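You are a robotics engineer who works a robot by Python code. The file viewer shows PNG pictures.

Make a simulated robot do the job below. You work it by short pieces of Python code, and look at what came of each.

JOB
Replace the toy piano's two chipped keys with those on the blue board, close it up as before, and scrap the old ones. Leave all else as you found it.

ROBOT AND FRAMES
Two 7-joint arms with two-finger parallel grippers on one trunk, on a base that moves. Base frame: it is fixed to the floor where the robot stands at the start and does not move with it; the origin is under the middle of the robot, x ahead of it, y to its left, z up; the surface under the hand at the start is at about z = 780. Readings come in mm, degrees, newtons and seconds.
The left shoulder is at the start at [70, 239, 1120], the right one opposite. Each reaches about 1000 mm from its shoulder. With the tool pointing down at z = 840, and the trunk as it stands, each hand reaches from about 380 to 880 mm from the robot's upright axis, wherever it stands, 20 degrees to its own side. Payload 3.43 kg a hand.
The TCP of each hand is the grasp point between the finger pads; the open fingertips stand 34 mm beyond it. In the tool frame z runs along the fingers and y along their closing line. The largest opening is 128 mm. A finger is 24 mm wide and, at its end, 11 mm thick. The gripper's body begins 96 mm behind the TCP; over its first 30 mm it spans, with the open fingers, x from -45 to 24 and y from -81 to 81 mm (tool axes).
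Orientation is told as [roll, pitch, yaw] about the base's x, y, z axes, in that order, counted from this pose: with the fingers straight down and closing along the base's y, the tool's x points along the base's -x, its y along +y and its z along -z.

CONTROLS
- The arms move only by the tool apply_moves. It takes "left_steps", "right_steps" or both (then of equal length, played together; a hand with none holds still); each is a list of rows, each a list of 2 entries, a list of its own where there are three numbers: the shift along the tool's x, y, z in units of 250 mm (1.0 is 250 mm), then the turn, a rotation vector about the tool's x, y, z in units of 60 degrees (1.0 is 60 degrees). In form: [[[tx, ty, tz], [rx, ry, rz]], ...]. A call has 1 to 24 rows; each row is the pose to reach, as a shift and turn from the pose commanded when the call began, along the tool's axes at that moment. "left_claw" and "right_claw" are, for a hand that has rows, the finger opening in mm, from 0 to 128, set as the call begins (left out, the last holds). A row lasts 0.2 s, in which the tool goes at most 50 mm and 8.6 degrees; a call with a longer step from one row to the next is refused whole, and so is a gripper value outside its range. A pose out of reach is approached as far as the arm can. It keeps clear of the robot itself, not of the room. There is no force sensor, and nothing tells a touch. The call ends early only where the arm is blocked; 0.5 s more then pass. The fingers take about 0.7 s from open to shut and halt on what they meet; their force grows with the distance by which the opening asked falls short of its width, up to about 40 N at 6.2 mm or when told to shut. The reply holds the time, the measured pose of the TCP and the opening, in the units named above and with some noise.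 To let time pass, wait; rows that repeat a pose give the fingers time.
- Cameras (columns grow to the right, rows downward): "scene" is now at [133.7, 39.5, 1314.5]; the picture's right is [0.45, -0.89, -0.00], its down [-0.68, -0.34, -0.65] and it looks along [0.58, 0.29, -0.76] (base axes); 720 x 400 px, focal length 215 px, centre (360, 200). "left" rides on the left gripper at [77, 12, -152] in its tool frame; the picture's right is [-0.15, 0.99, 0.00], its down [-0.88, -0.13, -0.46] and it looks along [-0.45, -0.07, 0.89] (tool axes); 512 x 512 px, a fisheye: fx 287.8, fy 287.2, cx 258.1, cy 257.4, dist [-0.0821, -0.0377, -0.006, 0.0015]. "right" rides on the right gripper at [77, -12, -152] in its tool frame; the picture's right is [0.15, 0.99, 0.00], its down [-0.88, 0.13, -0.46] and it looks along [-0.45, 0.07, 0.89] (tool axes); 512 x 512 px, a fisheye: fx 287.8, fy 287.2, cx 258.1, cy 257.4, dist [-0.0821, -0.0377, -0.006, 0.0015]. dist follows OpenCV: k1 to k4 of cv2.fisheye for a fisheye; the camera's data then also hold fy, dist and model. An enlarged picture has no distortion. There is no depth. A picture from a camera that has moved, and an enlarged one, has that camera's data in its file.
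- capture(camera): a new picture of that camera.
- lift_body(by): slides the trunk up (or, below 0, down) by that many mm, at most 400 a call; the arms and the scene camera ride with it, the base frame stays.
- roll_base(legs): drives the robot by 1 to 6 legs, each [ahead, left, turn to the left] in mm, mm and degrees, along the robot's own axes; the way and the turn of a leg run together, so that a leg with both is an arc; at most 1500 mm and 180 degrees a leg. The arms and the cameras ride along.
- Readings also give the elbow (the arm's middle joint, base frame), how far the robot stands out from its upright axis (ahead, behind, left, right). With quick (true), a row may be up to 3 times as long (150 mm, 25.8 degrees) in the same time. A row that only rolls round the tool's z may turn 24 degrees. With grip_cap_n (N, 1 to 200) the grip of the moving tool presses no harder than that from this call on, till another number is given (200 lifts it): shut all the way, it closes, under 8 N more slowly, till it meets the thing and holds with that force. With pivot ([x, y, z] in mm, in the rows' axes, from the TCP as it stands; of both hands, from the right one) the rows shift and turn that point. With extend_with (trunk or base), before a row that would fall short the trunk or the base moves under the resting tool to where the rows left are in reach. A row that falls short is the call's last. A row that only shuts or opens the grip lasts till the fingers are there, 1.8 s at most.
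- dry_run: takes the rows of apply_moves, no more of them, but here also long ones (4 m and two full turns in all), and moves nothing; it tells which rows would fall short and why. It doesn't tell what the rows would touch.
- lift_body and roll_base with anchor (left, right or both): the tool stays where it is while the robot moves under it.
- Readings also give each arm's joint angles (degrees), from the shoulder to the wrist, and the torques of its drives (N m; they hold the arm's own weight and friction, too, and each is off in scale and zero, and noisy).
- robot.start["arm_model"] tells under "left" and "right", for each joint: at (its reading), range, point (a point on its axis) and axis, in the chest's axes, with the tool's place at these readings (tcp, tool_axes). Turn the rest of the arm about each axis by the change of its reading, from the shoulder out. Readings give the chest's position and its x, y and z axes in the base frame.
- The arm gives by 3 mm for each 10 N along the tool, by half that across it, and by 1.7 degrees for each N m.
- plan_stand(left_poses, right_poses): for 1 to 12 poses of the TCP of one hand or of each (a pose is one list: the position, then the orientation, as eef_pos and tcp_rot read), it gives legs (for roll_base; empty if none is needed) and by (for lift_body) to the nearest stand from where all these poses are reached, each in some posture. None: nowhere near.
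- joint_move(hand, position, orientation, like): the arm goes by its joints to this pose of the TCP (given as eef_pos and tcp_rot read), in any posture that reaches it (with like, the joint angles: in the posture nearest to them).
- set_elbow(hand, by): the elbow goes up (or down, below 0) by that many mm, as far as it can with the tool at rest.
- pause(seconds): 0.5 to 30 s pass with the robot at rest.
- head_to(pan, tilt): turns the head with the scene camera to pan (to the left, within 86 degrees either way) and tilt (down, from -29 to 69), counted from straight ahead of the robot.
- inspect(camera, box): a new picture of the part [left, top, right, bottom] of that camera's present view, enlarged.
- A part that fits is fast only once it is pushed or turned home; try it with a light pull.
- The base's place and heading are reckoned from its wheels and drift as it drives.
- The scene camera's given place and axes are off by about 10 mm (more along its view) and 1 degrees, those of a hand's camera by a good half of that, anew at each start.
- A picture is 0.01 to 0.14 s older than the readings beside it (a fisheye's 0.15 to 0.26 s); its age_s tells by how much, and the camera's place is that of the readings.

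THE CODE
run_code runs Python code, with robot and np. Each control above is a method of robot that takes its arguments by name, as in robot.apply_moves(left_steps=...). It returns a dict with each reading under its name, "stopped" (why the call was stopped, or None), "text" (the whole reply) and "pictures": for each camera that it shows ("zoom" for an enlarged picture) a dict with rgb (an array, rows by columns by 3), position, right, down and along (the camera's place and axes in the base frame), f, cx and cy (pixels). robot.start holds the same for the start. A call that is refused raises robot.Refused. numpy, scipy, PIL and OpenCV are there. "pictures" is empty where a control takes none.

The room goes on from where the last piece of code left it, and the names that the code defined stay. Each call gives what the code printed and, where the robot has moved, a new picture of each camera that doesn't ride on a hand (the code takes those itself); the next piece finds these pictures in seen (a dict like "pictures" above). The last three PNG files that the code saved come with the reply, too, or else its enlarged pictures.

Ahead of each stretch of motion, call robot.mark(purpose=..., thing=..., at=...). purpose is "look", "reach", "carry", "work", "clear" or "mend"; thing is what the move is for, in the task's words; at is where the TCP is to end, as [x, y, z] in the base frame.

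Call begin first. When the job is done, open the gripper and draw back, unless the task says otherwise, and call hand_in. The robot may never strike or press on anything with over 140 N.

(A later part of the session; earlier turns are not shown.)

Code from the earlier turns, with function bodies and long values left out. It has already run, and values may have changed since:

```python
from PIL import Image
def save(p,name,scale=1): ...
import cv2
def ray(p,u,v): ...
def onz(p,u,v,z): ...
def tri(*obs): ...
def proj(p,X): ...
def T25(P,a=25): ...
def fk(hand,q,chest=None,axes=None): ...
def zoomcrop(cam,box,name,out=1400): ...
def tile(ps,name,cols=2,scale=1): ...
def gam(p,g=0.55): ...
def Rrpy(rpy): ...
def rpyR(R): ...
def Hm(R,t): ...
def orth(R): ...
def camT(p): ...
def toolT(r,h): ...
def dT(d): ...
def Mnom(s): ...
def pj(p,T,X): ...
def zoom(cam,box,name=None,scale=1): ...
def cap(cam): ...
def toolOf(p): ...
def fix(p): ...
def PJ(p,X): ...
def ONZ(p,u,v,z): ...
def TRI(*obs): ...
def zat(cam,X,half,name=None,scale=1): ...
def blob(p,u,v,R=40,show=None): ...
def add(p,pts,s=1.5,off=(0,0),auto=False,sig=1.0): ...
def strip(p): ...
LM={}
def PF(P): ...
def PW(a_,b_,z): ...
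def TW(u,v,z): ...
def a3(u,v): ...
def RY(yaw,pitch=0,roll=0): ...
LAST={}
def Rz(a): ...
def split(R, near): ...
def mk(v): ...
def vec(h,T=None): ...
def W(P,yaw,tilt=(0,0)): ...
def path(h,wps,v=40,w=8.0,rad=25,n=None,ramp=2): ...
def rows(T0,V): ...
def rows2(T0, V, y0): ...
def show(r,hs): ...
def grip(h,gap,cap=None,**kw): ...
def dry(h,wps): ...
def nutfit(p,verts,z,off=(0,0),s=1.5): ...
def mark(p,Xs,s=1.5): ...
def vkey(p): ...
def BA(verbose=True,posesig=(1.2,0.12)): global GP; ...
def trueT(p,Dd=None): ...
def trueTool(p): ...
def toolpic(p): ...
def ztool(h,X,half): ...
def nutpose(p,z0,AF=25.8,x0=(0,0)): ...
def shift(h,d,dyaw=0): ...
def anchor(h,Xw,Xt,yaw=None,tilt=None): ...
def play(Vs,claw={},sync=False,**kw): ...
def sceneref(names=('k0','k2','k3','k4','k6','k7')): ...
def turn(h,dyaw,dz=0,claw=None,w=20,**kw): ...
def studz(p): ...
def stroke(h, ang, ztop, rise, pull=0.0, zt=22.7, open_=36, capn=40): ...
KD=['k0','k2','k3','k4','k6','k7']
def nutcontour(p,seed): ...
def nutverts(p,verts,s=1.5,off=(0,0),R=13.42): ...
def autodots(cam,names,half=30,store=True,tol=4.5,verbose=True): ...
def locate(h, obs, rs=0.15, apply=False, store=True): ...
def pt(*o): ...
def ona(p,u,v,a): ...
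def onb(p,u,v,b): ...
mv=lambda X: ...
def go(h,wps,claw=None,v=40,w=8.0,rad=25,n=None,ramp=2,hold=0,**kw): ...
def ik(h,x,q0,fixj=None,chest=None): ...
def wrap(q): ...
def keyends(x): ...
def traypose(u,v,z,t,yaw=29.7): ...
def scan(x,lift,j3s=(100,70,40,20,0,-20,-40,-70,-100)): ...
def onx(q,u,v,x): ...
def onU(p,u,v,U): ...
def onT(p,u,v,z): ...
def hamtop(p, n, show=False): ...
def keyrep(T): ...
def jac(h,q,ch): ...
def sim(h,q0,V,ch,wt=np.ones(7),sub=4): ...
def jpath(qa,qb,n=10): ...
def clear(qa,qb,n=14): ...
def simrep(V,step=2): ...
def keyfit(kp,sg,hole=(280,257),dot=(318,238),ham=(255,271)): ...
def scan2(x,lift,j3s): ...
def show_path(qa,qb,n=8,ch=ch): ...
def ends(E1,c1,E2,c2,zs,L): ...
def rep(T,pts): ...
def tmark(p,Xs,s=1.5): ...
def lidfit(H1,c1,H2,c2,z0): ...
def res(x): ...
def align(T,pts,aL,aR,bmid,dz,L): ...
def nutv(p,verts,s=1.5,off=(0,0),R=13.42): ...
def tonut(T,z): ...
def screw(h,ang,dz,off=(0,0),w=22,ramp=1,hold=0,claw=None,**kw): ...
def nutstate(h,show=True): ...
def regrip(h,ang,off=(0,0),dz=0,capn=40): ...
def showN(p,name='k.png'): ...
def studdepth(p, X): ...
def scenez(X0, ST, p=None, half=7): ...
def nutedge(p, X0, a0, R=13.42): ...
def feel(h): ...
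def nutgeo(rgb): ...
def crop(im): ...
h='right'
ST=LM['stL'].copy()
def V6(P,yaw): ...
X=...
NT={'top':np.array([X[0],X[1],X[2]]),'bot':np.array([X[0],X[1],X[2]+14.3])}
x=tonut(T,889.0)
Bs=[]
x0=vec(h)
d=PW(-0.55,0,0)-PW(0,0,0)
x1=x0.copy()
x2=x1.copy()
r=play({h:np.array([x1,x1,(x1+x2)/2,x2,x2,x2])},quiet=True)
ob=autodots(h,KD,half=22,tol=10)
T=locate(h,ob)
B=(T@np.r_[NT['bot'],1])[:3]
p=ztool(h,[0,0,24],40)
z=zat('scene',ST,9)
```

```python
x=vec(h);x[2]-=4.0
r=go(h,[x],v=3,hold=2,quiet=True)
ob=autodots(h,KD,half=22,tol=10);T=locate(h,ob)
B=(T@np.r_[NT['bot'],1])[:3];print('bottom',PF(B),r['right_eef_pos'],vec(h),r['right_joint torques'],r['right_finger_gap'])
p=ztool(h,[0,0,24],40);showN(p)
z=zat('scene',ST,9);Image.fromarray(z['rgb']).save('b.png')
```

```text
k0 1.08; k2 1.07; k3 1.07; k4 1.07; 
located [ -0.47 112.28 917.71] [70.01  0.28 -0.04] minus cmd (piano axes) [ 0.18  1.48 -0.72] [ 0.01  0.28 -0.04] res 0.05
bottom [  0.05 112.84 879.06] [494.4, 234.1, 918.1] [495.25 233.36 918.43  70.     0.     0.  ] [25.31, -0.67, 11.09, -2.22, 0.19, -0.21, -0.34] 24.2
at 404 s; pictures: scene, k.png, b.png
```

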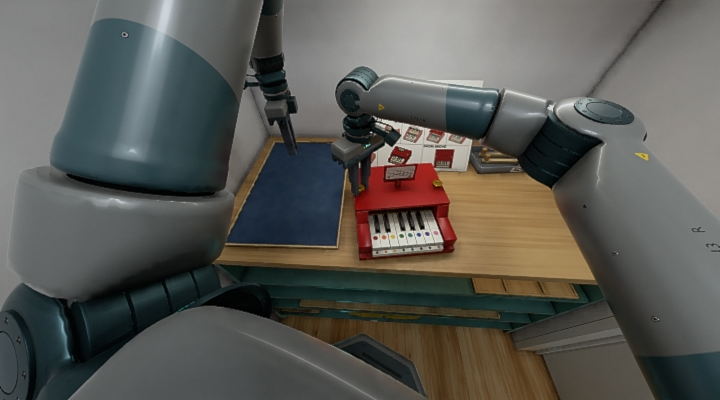

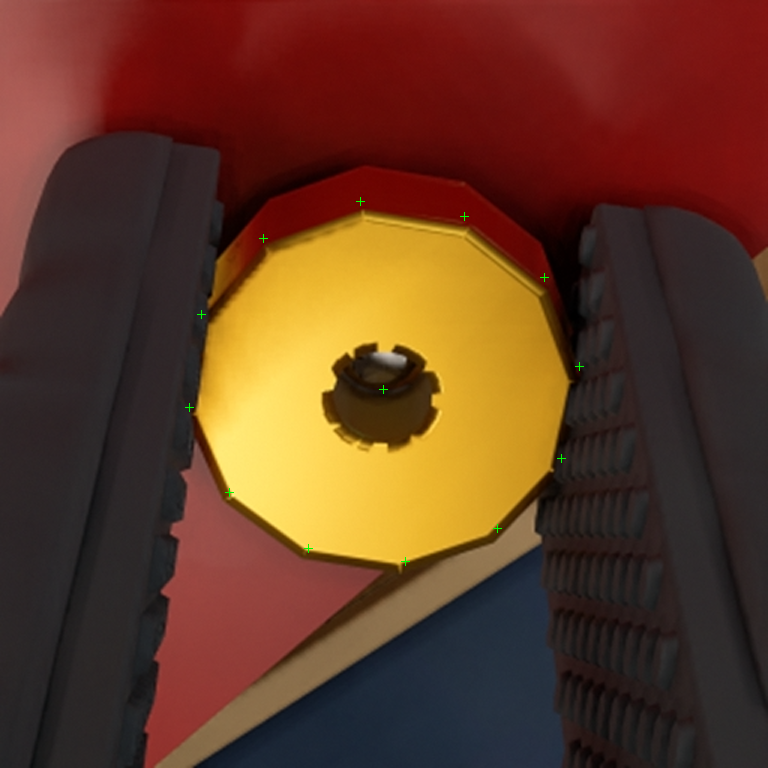

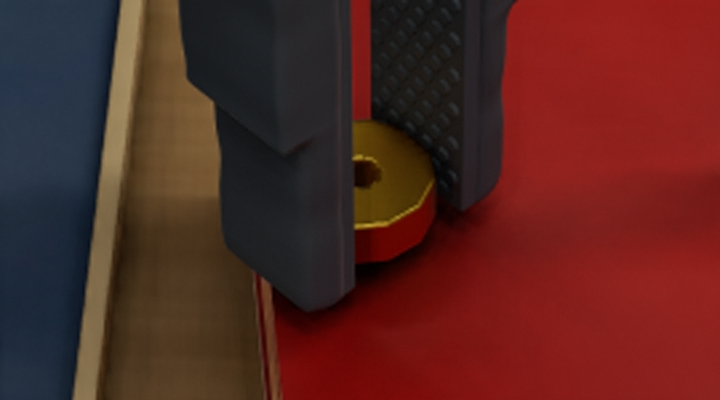

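```python
PLh,RLh,ptsL=fk('left',LAST['left_joint angles'],LAST['chest position'])
print(PLh.round(0),ptsL.round(0),np.hypot(*(PLh[:2]-ST[:2])),LAST['left_tcp_rot'],(PLh+RLh@np.array([77,12,-152])).round(0))
assert np.hypot(*(PLh[:2]-ST[:2]))>230
robot.mark(purpose='work',thing='screw the left nut down',at=[float(t) for t in vec(h)[:3]-[0,0,4]])
off=(-0.65,0.07)
r=screw(h,-320,-1.1,off,hold=2);turned=320
print(r['stopped'],r['right_joint angles'],r["right joints allow a turn about the tool's z of"])
T,p=nutstate(h);showN(p)
z=zat('scene',ST,9);Image.fromarray(z['rgb']).save('b.png')
```

```text
[535. 501. 938.] [[  70.  165. 1127.]
 [  70.  241. 1127.]
 [ 163.  251. 1216.]
 [ 395.  294. 1403.]
 [ 458.  365. 1342.]
 [ 535.  501. 1174.]
 [ 535.  501. 1119.]] 269.08120045950994 [-0.1, -0.1, -57.6] [ 504.  572. 1090.]
None [102.4, -14.7, -100.1, 79.1, -75.7, 79.5, 161.2] [10.0, -330.0]
located [  0.08 111.9  916.48] [-249.39   -0.08    0.18] minus cmd (piano axes) [ 0.32  1.3  -0.85] [ 0.61 -0.08  0.18] res 0.11
  cmd yaw -250.0 read yaw 110.1 j7 161.2 tq [-0.06, -1.0, -0.34] gap 24.3 z-cmd -2.3 piano [-0.15  0.02] stud (array([ 0.  ,  0.48, 27.67]), np.int32(351)) None
at 408 s; pictures: scene, k.png, b.png
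```

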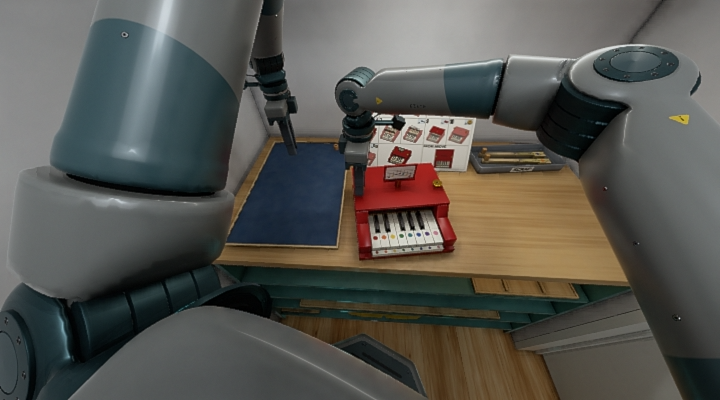

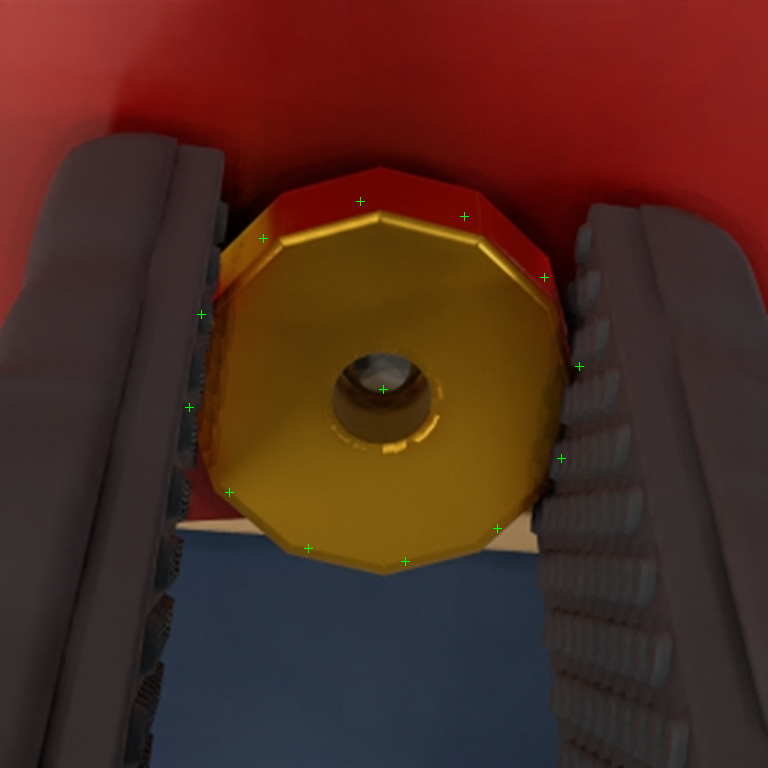

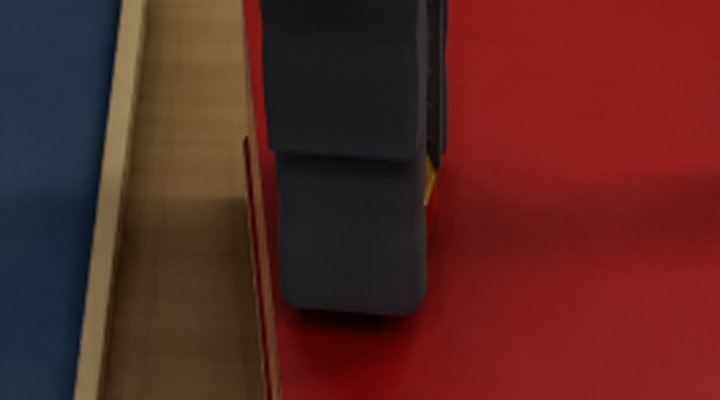

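```python
print(nutv(p,[(380,211),(482,236),(554,306),(577,400),(553,487),(482,550),(385,575),(288,552),(217,488),(192,400),(213,304),(280,239)]))
play({h:vec(h)[None]},{h:36},quiet=True)
r=screw(h,324,0.0,off=off,w=23.5,ramp=1,hold=1)
print(r['stopped'],r['right_joint angles'])
ob=autodots(h,KD,half=22,tol=10);T=locate(h,ob)
p=ztool(h,[0,0,24],43);print(nutgeo(p['rgb']));showN(p)
z=zat('scene',ST,9);Image.fromarray(z['rgb']).save('b.png')
print(scenez(np.r_[ST[:2],893.],ST)[0])
```

```text
(array([-0.74,  0.12, 24.  ]), np.float64(6.154989557027405))
None [93.3, -13.8, -89.3, 79.6, -87.2, 90.2, -160.7]
k0 1.08; k2 1.07; k3 1.07; k4 1.07; 
located [ -0.38 112.58 916.43] [73.48  0.1  -0.11] minus cmd (piano axes) [ 0.23  1.81 -0.9 ] [-0.52  0.1  -0.11] res 0.1
(array([  2.75, -19.09]), np.int32(389), array([256.7, 264. ]))
(np.float64(892.9), np.float64(0.1), np.int32(785))
at 412 s; pictures: scene, k.png, b.png
```

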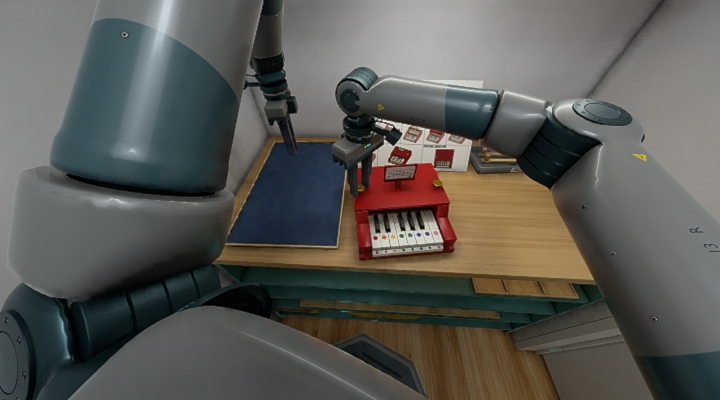

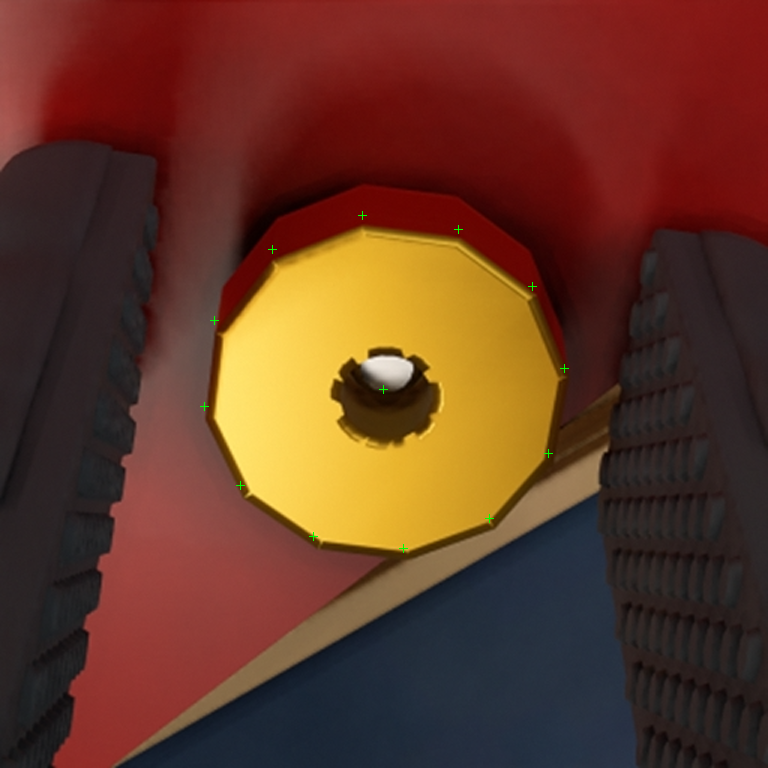

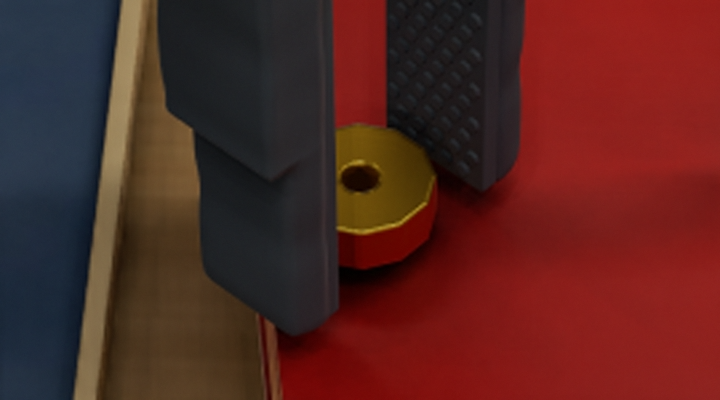

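```python
def stroke(ang=330,dz=-0.9,capn=25):
    global turned
    r=grip(h,0,capn,quiet=True);g0=r['right_finger_gap']
    r=screw(h,-ang,dz,off,hold=2);turned+=ang
    print('gap',g0,'turned',turned,r['right_joint angles']);feel(h)
    p=ztool(h,[0,0,24],40);showN(p,'a.png')
def swing(ang=330):
    play({h:vec(h)[None]},{h:36},quiet=True)
    r=screw(h,ang,0.0,off=off,w=23.5,ramp=1,hold=1)
    p=ztool(h,[0,0,24],43);print(r['stopped'],r['right_joint angles'],nutgeo(p['rgb']));showN(p)
    z=zat('scene',ST,9);Image.fromarray(z['rgb']).save('b.png')
    print('scene z',scenez(np.r_[ST[:2],892.],ST)[0])
off=(-0.5,0.1)
stroke()
```

```text
gap 25.2 turned 650 [102.2, -14.5, -99.9, 79.4, -76.1, 79.5, 167.7]
yaw -256 lag -0.1 tq7 -0.33 gap 24.5 piano [-0.07  0.05] [-0.25  0.05] None
at 417 s; pictures: scene, a.png
```

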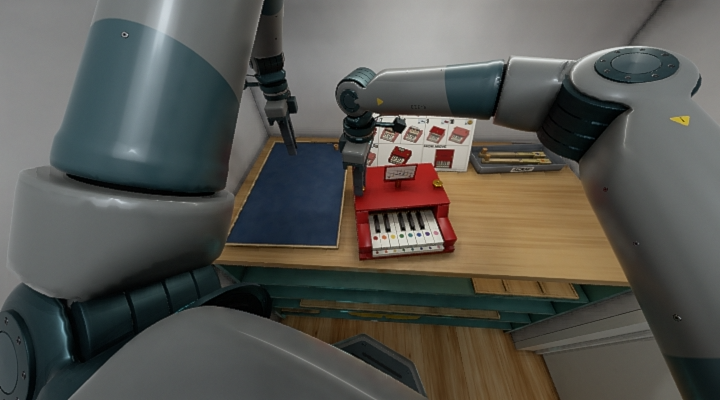

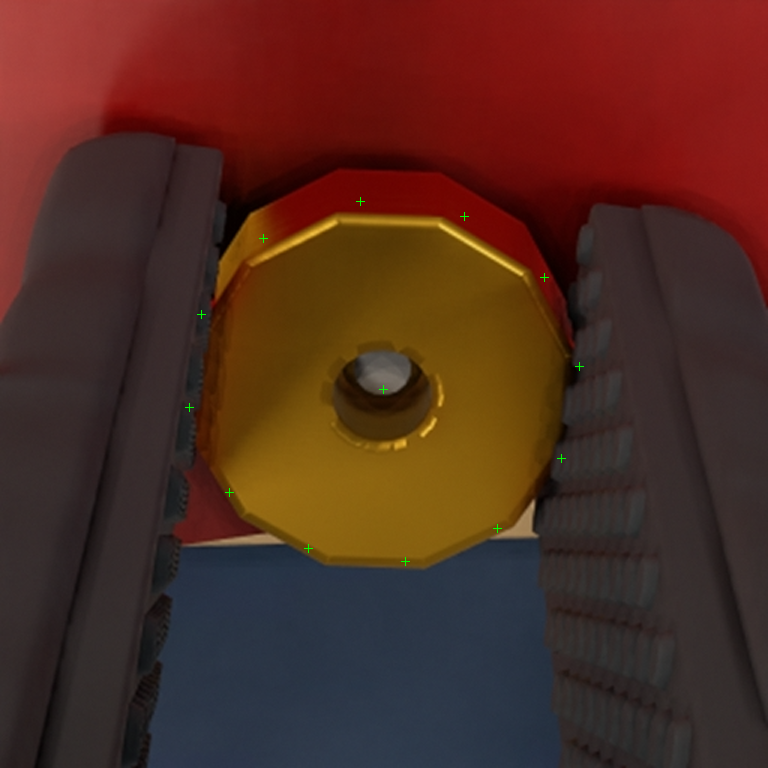

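```python
swing(334)
```

```text
None [93.2, -13.8, -89.3, 79.5, -87.2, 90.4, -164.9] (array([-60.27,  -7.16]), np.int32(523), array([311.4, 262.1]))
scene z (np.float64(891.95), np.float64(1.3), np.int32(664))
at 422 s; pictures: scene, k.png, b.png
```

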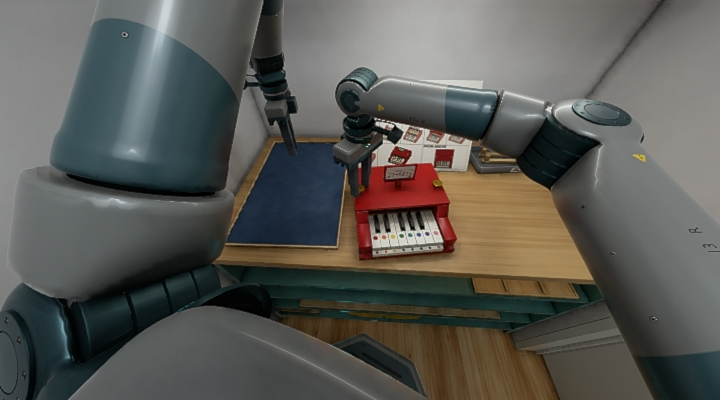

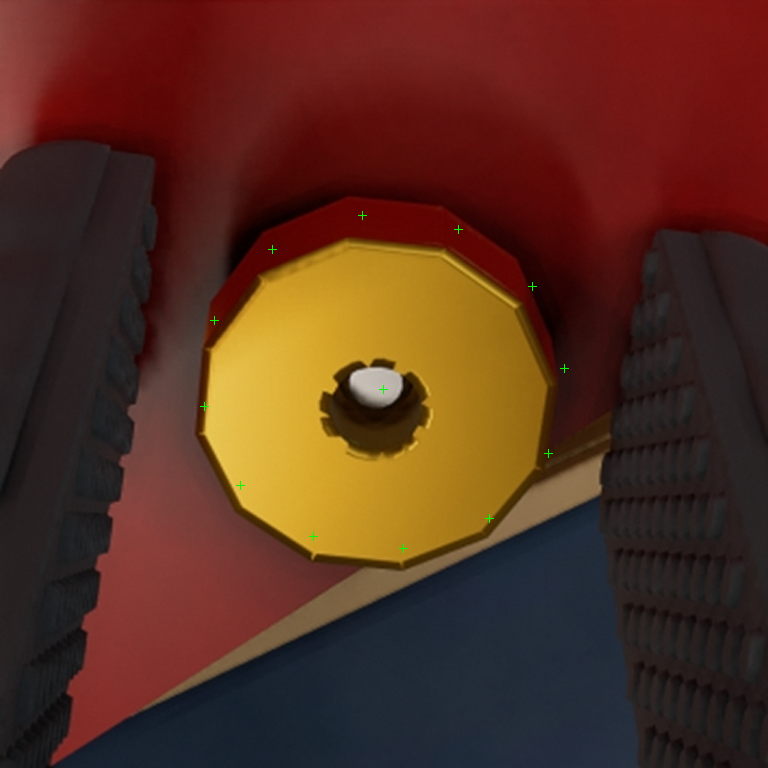

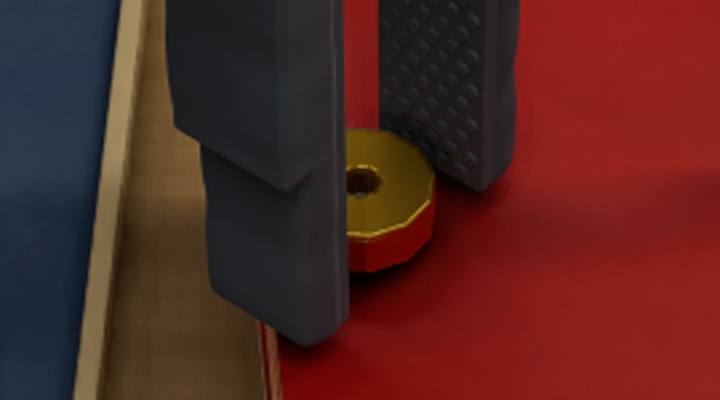

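```python
print(LM['nL'],LM['nR'],scenez(LM['nR'],LM['stR'])[0])
off=(-1.0,0.0)
stroke(332)
```

```text
[495.09 234.92 890.28] [614.52  44.7  889.82] (np.float64(890.15), np.float64(1.6), np.int32(558))
gap 26.0 turned 982 [101.9, -14.6, -99.8, 79.3, -76.4, 79.8, 165.5]
yaw -254 lag 0.2 tq7 -0.37 gap 26.0 piano [-0.04  0.03] [-0.25  0.06] None
at 426 s; pictures: scene, a.png
```

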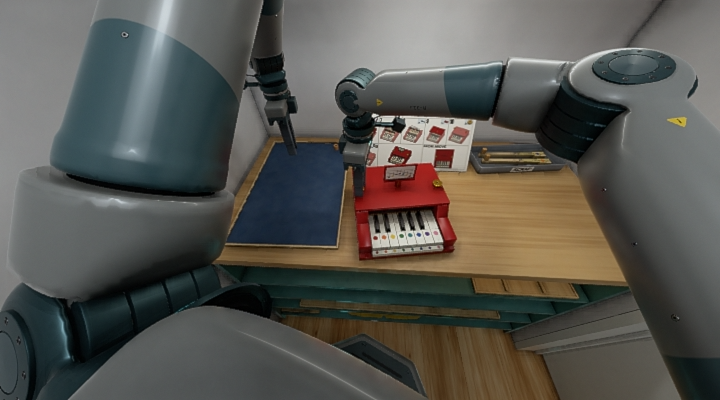

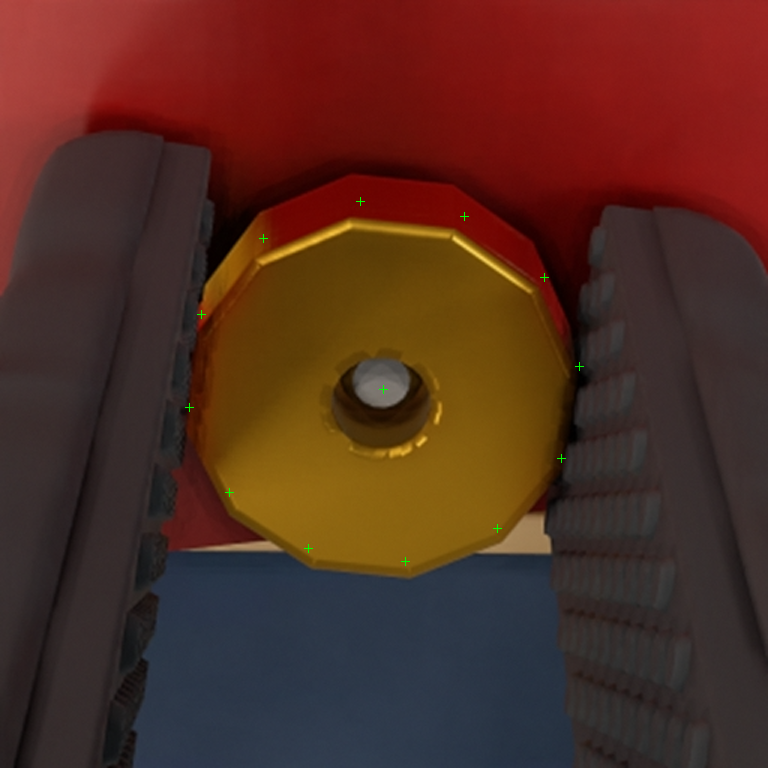

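```python
swing(332)
```

```text
None [93.1, -13.8, -89.4, 79.4, -87.2, 90.3, -164.9] (array([  0.69, -12.92]), np.int32(777), array([256.2, 268.3]))
scene z (np.float64(891.5), np.float64(2.8), np.int32(531))
at 431 s; pictures: scene, k.png, b.png
```

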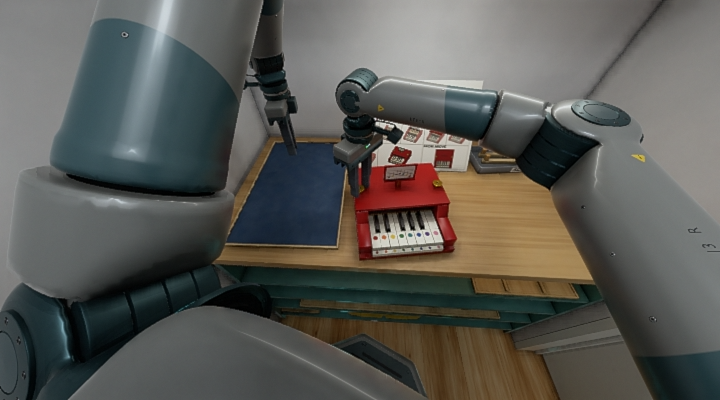

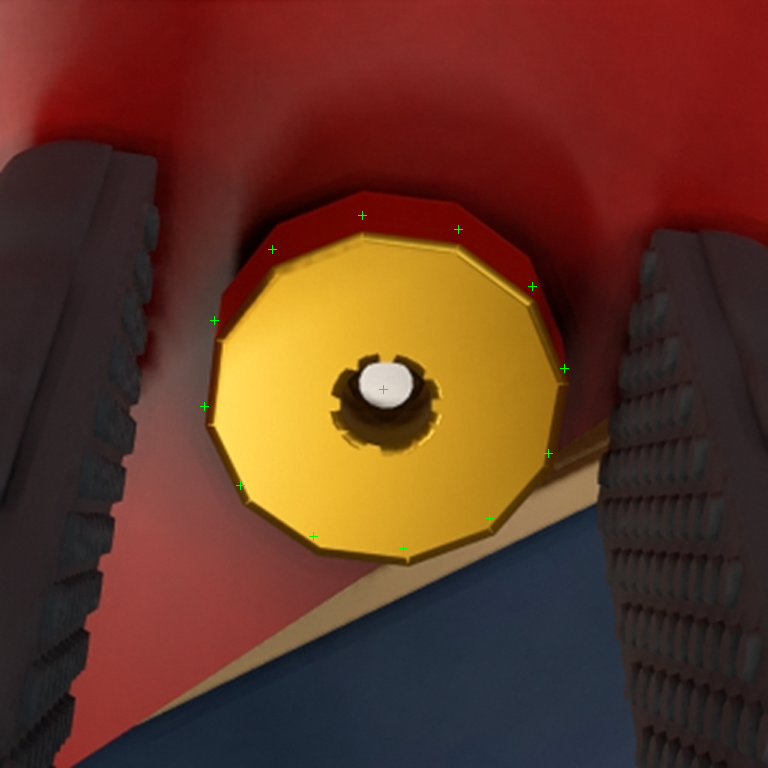

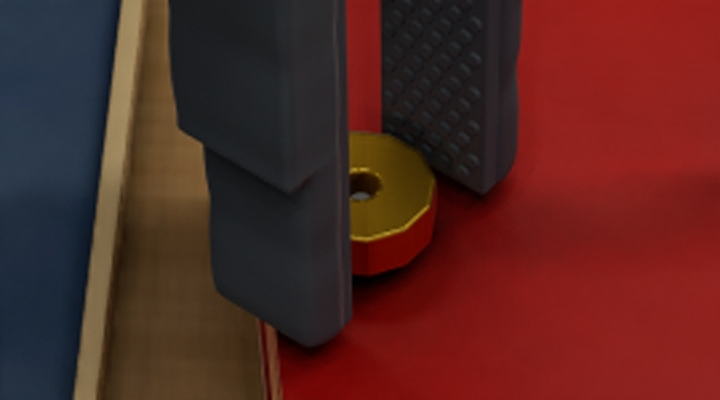

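```python
off=(-0.8,0.1)
stroke(270,-0.75,capn=40)
tq,lag,mv_=feel(h)
```

```text
gap 24.6 turned 1252 [99.1, -14.3, -96.6, 79.1, -80.0, 83.1, 104.2]
yaw -192 lag 0.1 tq7 -0.35 gap 24.8 piano [0.02 0.07] [-0.25  0.06] None
yaw -192 lag 0.1 tq7 -0.35 gap 24.8 piano [0.02 0.07] [-0.25  0.06] None
at 435 s; pictures: scene, a.png
```

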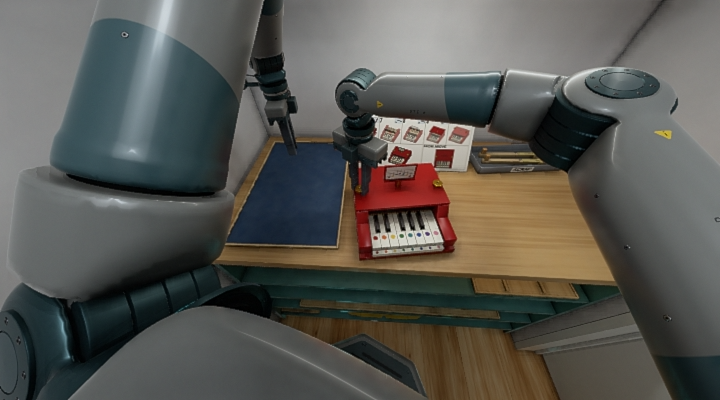

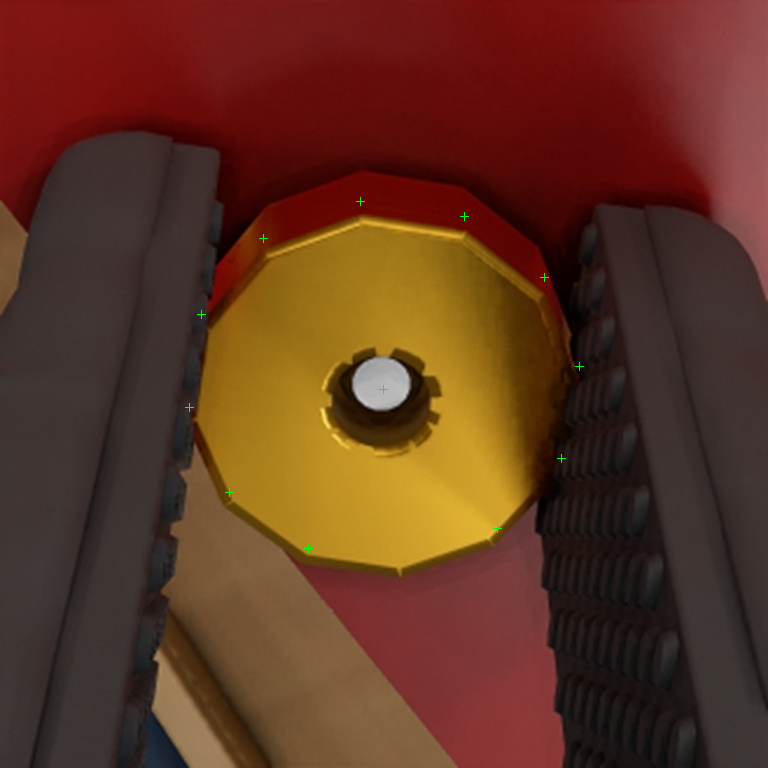

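```python
r=screw(h,-60,-0.17,off,hold=1);turned+=60
tq,lag,mv_=feel(h)
p=ztool(h,[0,0,24],40);showN(p,'a.png')
if tq<-0.2:
    swing(330)
```

```text
yaw -252 lag 0.4 tq7 -0.32 gap 24.8 piano [0.05 0.04] [-0.23  0.03] None
None [93.0, -13.9, -89.5, 79.4, -87.5, 90.4, -165.0] (array([ 0.78, -9.79]), np.int32(849), array([256.9, 271.5]))
scene z (np.float64(891.1), np.float64(4.0), np.int32(425))
at 441 s; pictures: scene, a.png, k.png, b.png
```

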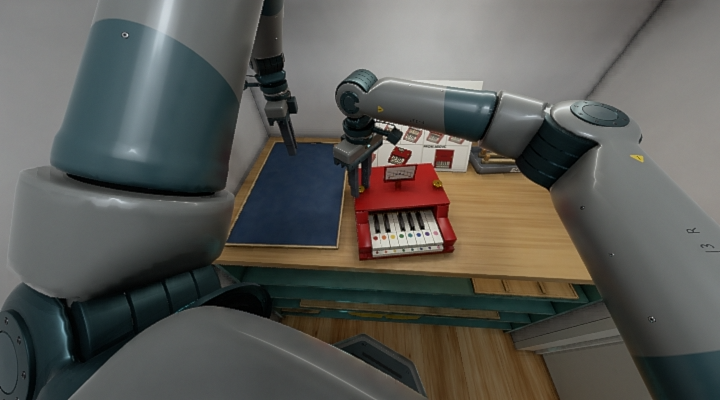

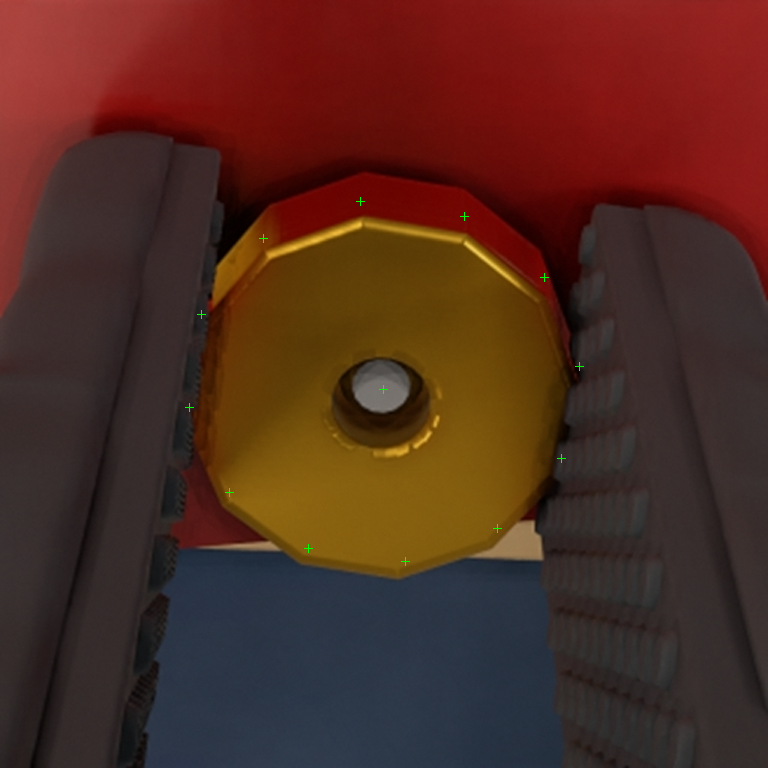

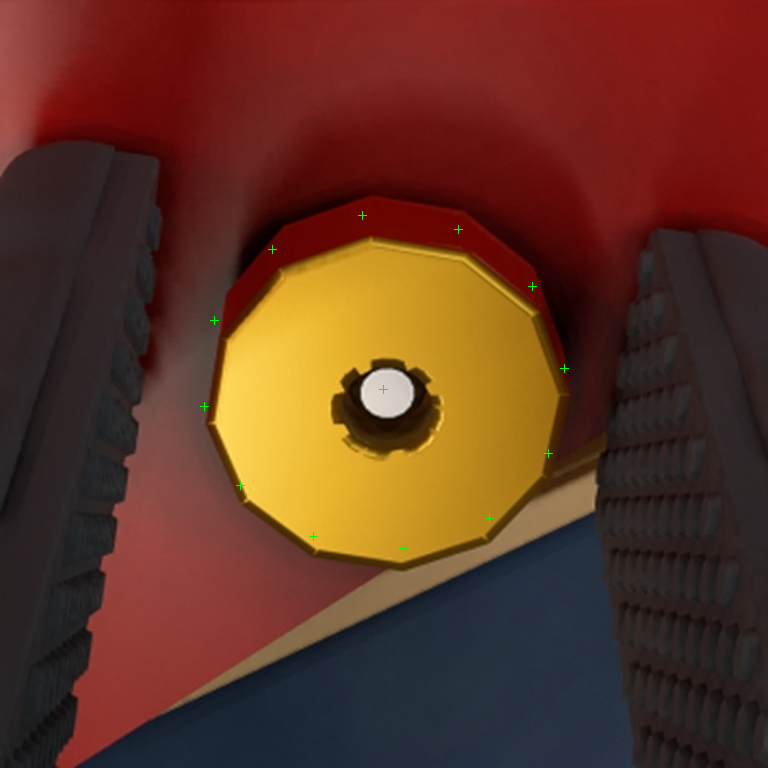

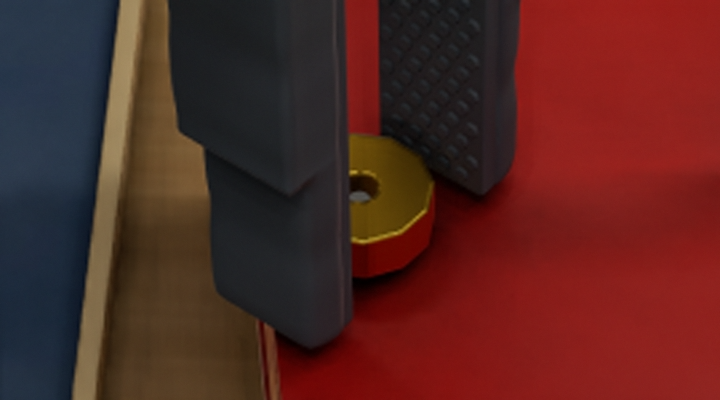

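```python
off=(-1.1,0.1)
r=grip(h,0,40,quiet=True);print(r['right_finger_gap']);feel(h)
done_=0
while done_<300:
    st=45 if (done_==0 or tq<-0.2) else 21
    r=screw(h,-st,-st/360,off,w=22,hold=1);turned+=st;done_+=st
    tq,lag,mv_=feel(h)
    if tq>-0.03 or mv_>0.8 or abs(lag)>3 or r['stopped']: break
print(turned)
p=ztool(h,[0,0,24],40);showN(p)
```

```text
24.9
yaw 78 lag 0.3 tq7 -0.41 gap 24.9 piano [ 0.14 -0.02] [-0.23  0.04] None
yaw 33 lag 0.3 tq7 -0.29 gap 24.9 piano [0.16 0.11] [-0.19  0.1 ] None
yaw -12 lag 0.0 tq7 -0.34 gap 25.0 piano [0.11 0.06] [-0.24  0.1 ] None
yaw -57 lag 0.5 tq7 -0.24 gap 24.0 piano [0.01 0.08] [-0.29  0.08] None
yaw -102 lag 0.4 tq7 -0.15 gap 24.3 piano [0.16 0.08] [-0.15  0.04] None
yaw -123 lag 0.5 tq7 -0.23 gap 24.3 piano [0.2  0.06] [-0.16  0.06] None
yaw -168 lag 0.9 tq7 0.02 gap 24.3 piano [0.05 0.1 ] [-0.26  0.09] None
1558
at 449 s; pictures: scene, k.png
```

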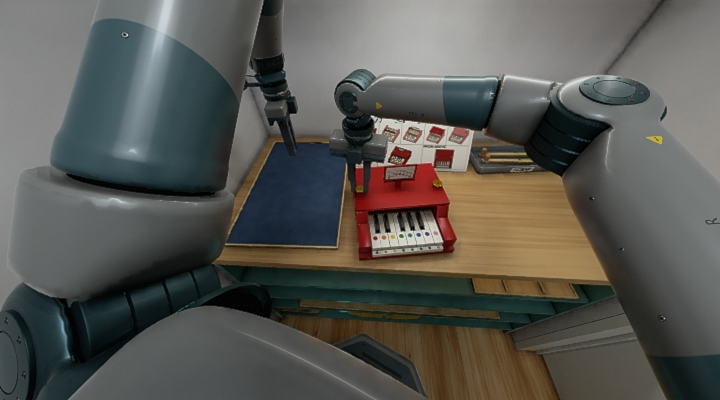

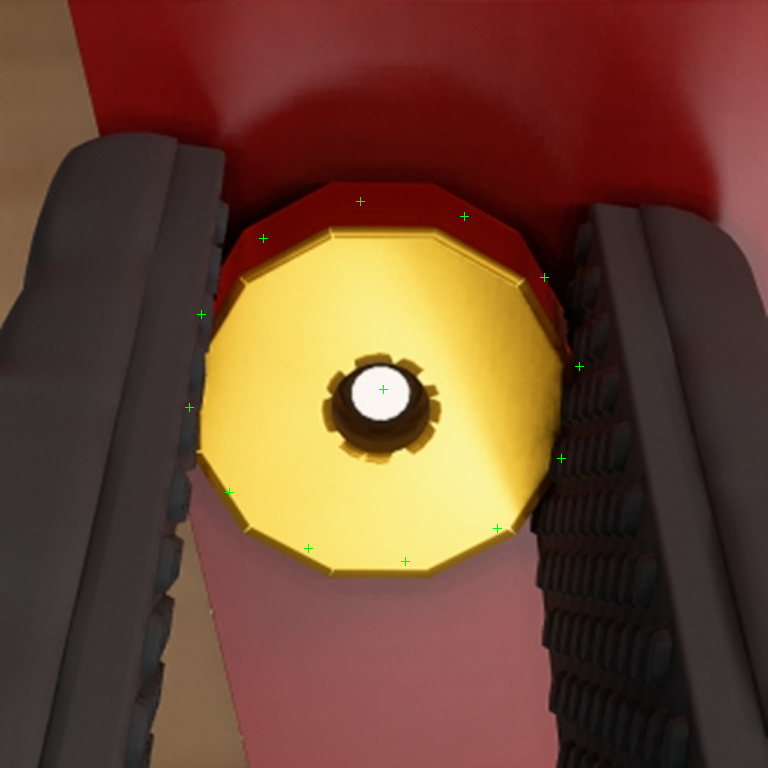

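```python
import glob,os
fs=sorted(glob.glob('pics/*_zoom.png'),key=lambda f:int(os.path.basename(f).split('_')[0]))
sel=[]
for f in fs:
    n_=int(os.path.basename(f).split('_')[0])
    if n_>330: break
    im=np.array(Image.open(f).convert('RGB'))
    if im.shape[:2]!=(512,512): continue
    c=im[156:356,156:356].astype(float);y=((c[...,0]>90)&(c[...,1]>0.55*c[...,0])&(c[...,2]<0.6*c[...,0])).mean()
    if y>0.5: sel.append((n_,im))
print([s[0] for s in sel])
W_=8;H_=(len(sel)+W_-1)//W_;sheet=np.zeros((H_*160,W_*160,3),np.uint8)
for i,(n_,im) in enumerate(sel):
    t=cv2.resize(im,(160,160),interpolation=cv2.INTER_AREA);cv2.putText(t,str(n_),(2,14),0,0.5,(255,255,255),1);sheet[i//W_*160:i//W_*160+160,i%W_*160:i%W_*160+160]=t
Image.fromarray(sheet).save('a.png')
pt=ztool(h,[0,0,24],43);print(nutgeo(pt['rgb']))
```

```text
[38, 65, 75, 82, 88, 94, 99, 105, 112, 115, 124, 127, 136, 139, 145, 148, 155, 163, 167, 243, 246, 251, 255, 265, 268, 274, 277, 283, 286, 293, 296, 306, 309]
(array([-0.43, -8.31]), np.int32(911), array([254.2, 270.3]))
at 449 s; pictures: a.png
```

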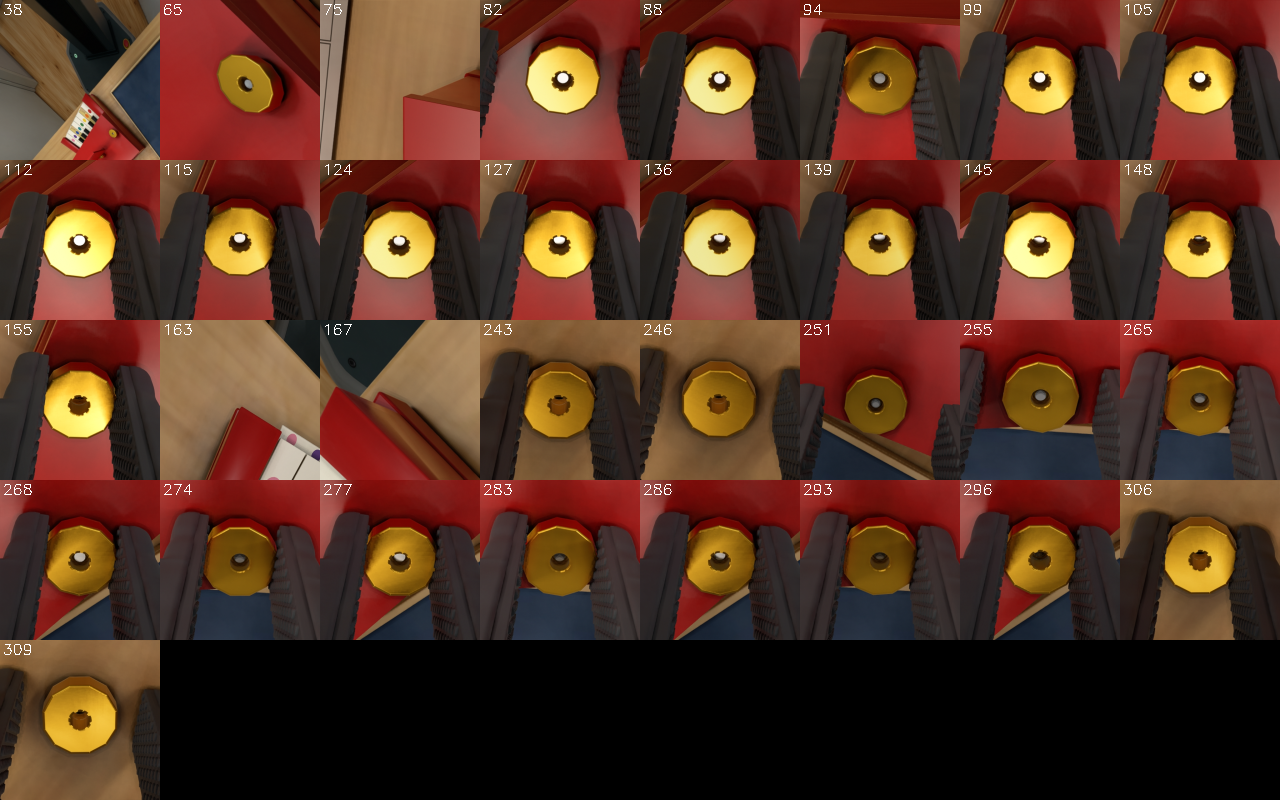

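```python
def ld(n): return np.array(Image.open(glob.glob(f'pics/{n}_zoom.png')[0] if glob.glob(f'pics/{n}_zoom.png') else [f for f in fs if int(os.path.basename(f).split('_')[0])==n][0]).convert('RGB'))
def outline(im):
    f=cv2.GaussianBlur(im.astype(np.float32),(0,0),0.8);m=((f[...,1]>0.55*f[...,0])&(f[...,2]<0.75*f[...,1])&(f[...,0]>60)).astype(np.uint8)
    return m
def crop(im,c,R=50,s=4):
    M=np.float32([[s,0,R*s-c[0]*s],[0,s,R*s-c[1]*s]]);return cv2.warpAffine(im,M,(2*R*s,2*R*s),flags=cv2.INTER_CUBIC)
def studc(im):
    f=cv2.GaussianBlur(im.astype(np.float32),(0,0),0.7);c=f[186:336,186:336];w=((c[...,2]>0.75*c[...,0])&(c[...,2]>0.5*c[...,2].max())).astype(np.uint8)
    n,lab,st,ce=cv2.connectedComponentsWithStats(w);k=1+np.argmax(st[1:,4]);return ce[k]+186,st[k,4]
recent=[]
for f in fs[-140:]:
    im=np.array(Image.open(f).convert('RGB'))
    if im.shape[:2]!=(512,512): continue
    c=im[156:356,156:356].astype(float);y=((c[...,0]>90)&(c[...,1]>0.55*c[...,0])&(c[...,2]<0.6*c[...,0])).mean()
    if y>0.7: recent.append((os.path.basename(f),im))
print([r_[0] for r_ in recent])
L=[('L found',ld(255)),('1312 dark',recent[-3][1]),('1312 open',recent[-2][1]),('R found',ld(88)),('now',pt['rgb']),('L 1 stroke up',ld(265))]
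tiles=[]
for nm,im in L:
    c,ar=studc(im);t=crop(im,c+[0,8]);cv2.putText(t,nm,(4,20),0,0.7,(0,0,255),2);tiles.append(t);print(nm,c.round(1),ar)
Image.fromarray(np.vstack([np.hstack(tiles[:3]),np.hstack(tiles[3:])])).save('a.png')
for n_ in (82,88,99): print(n_,nutgeo(ld(n_)))
```

```text
['2078_zoom.png', '2097_zoom.png', '2118_zoom.png', '2136_zoom.png', '2147_zoom.png', '2151_zoom.png', '2155_zoom.png', '2159_zoom.png', '2167_zoom.png', '2176_zoom.png', '2180_zoom.png', '2184_zoom.png', '2189_zoom.png', '2210_zoom.png', '2235_zoom.png', '2284_zoom.png', '2299_zoom.png', '2314_zoom.png', '2316_zoom.png', '2318_zoom.png', '2335_zoom.png', '2345_zoom.png', '2350_zoom.png', '2362_zoom.png', '2367_zoom.png', '2377_zoom.png', '2383_zoom.png', '2387_zoom.png', '2408_zoom.png']
L found [257.4 242.3] 811
1312 dark [253.7 257.6] 996
1312 open [257.8 261.6] 909
R found [254.7 250.6] 940
now [253.7 262. ] 938
L 1 stroke up [254.6 252. ] 636
82 (array([ 0.17, -8.96]), np.int32(897), array([264.7, 258.3]))
88 (array([ 0.61, -9.42]), np.int32(902), array([254.2, 259.9]))
99 (array([ -0.59, -11.44]), np.int32(890), array([255.4, 259. ]))
at 449 s; pictures: a.png
```

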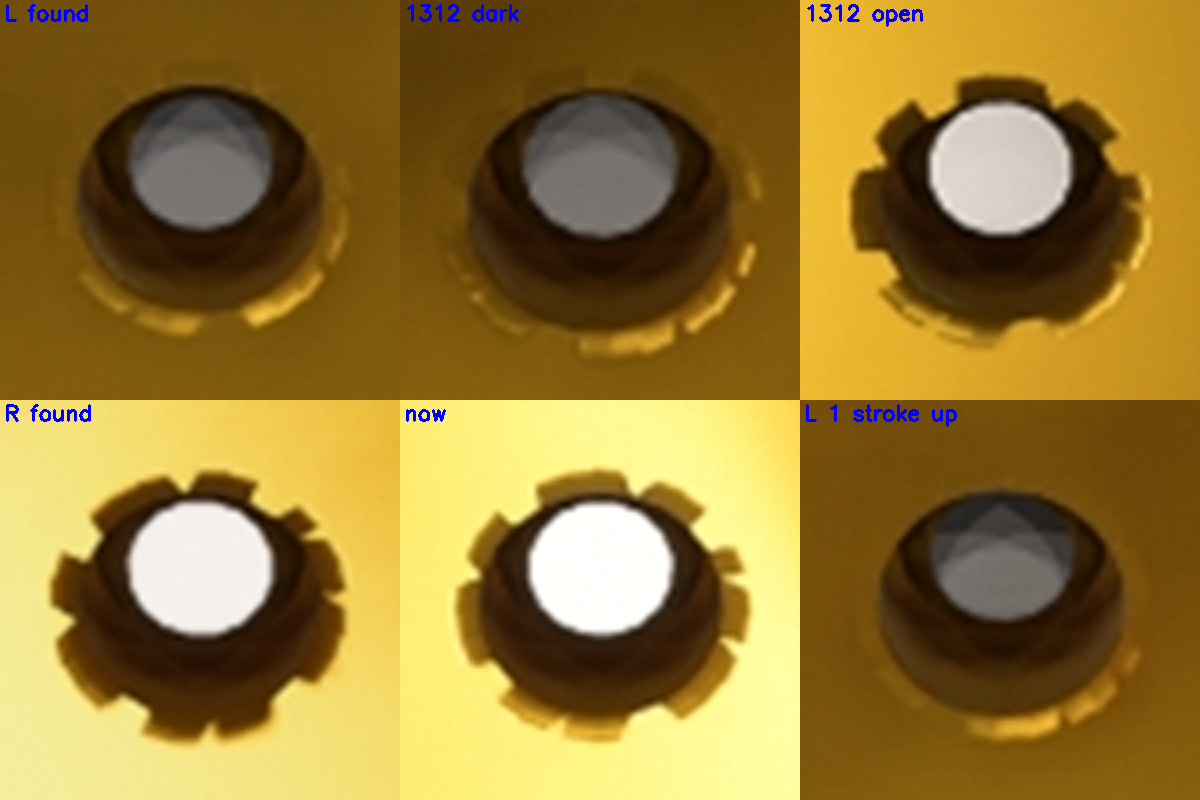

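```python
def ldp(n):
    f=[f for f in sorted(glob.glob('pics/*_zoom.png')) if int(os.path.basename(f).split('_')[0])==n][0]
    I=Image.open(f);return np.array(I.convert('RGB')),I.info
im,inf=ldp(255);print(inf)
```

```text
{}
at 449 s; pictures: none, as the robot has not moved
```

```python
ims=[ldp(n)[0] for n in (255,82,2184,2189)]
Image.fromarray(np.vstack([np.hstack(ims[:2]),np.hstack(ims[2:])])).save('a.png')
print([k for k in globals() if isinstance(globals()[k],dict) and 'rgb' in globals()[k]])
```

```text
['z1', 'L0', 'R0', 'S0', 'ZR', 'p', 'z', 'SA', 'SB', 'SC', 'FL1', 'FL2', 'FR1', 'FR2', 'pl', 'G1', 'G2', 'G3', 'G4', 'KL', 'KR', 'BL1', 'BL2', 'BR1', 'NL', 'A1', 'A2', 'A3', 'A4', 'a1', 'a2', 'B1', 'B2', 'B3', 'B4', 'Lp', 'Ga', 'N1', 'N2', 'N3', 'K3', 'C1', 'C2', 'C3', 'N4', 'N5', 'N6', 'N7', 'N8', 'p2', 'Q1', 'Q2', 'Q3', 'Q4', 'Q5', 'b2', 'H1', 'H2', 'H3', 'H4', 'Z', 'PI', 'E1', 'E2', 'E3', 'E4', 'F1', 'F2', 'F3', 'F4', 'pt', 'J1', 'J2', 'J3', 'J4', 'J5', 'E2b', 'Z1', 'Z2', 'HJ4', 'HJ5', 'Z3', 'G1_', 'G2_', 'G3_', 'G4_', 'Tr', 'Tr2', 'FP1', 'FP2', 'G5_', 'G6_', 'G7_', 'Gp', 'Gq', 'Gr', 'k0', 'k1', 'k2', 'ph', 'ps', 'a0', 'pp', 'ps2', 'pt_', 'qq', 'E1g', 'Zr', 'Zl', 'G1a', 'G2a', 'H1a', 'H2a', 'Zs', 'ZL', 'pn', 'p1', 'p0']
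at 449 s; pictures: a.png
```

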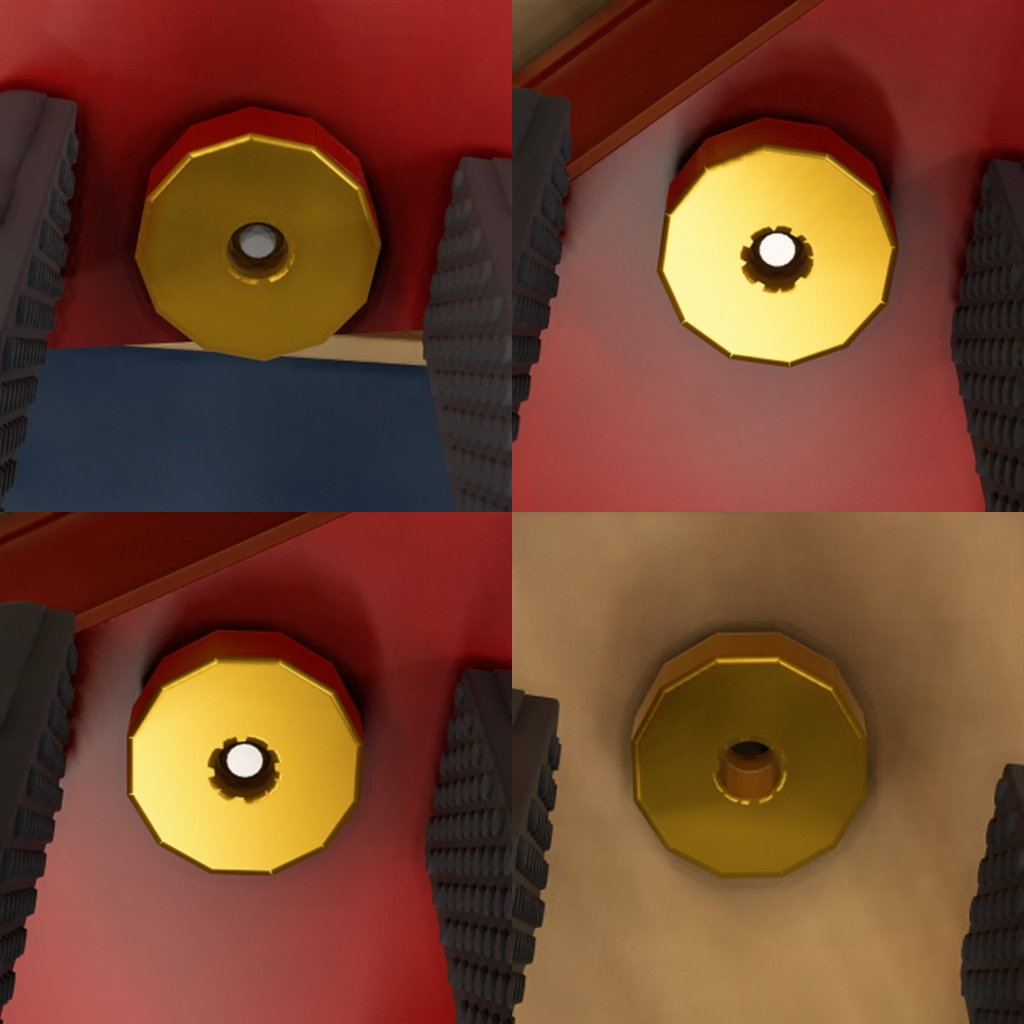

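```python
tiles=[]
for nm,im in [('R found 82',ldp(82)[0]),('R final 2184',ldp(2184)[0]),('R 2180',ldp(2180)[0]),('R 2176',ldp(2176)[0]),('R 2167',ldp(2167)[0]),('R 99',ldp(99)[0])]:
    c,ar=studc(im);t=crop(im,c+[0,8]);cv2.putText(t,nm,(4,20),0,0.7,(0,0,255),2);tiles.append(t);print(nm,nutgeo(im))
Image.fromarray(np.vstack([np.hstack(tiles[:3]),np.hstack(tiles[3:])])).save('a.png')
q=toolpic(pt)
def edgeang(pa,pb,z):
    A=onz(q,*pa,z);B=onz(q,*pb,z);d=B-A;return np.degrees(np.arctan2(d[1],d[0]))
print('82',edgeang((58,180),(312,0),45),'2184',edgeang((76,120),(352,0),45),'255',edgeang((128,345),(424,366),130))
```

```text
R found 82 (array([ 0.17, -8.96]), np.int32(897), array([264.7, 258.3]))
R final 2184 (array([ 0.93, -8.7 ]), np.int32(888), array([243.3, 256.8]))
R 2180 (array([ 0.9 , -9.77]), np.int32(1042), array([253.5, 264.2]))
R 2176 (array([-18.46,   3.18]), np.int32(100), array([264.6, 256.5]))
R 2167 (array([-23.27,  30.8 ]), np.int32(1006), array([277.7, 223.7]))
R 99 (array([ -0.59, -11.44]), np.int32(890), array([255.4, 259. ]))
82 45.671534817263755 2184 57.59307803899225 255 86.00179554202697
at 449 s; pictures: a.png
```

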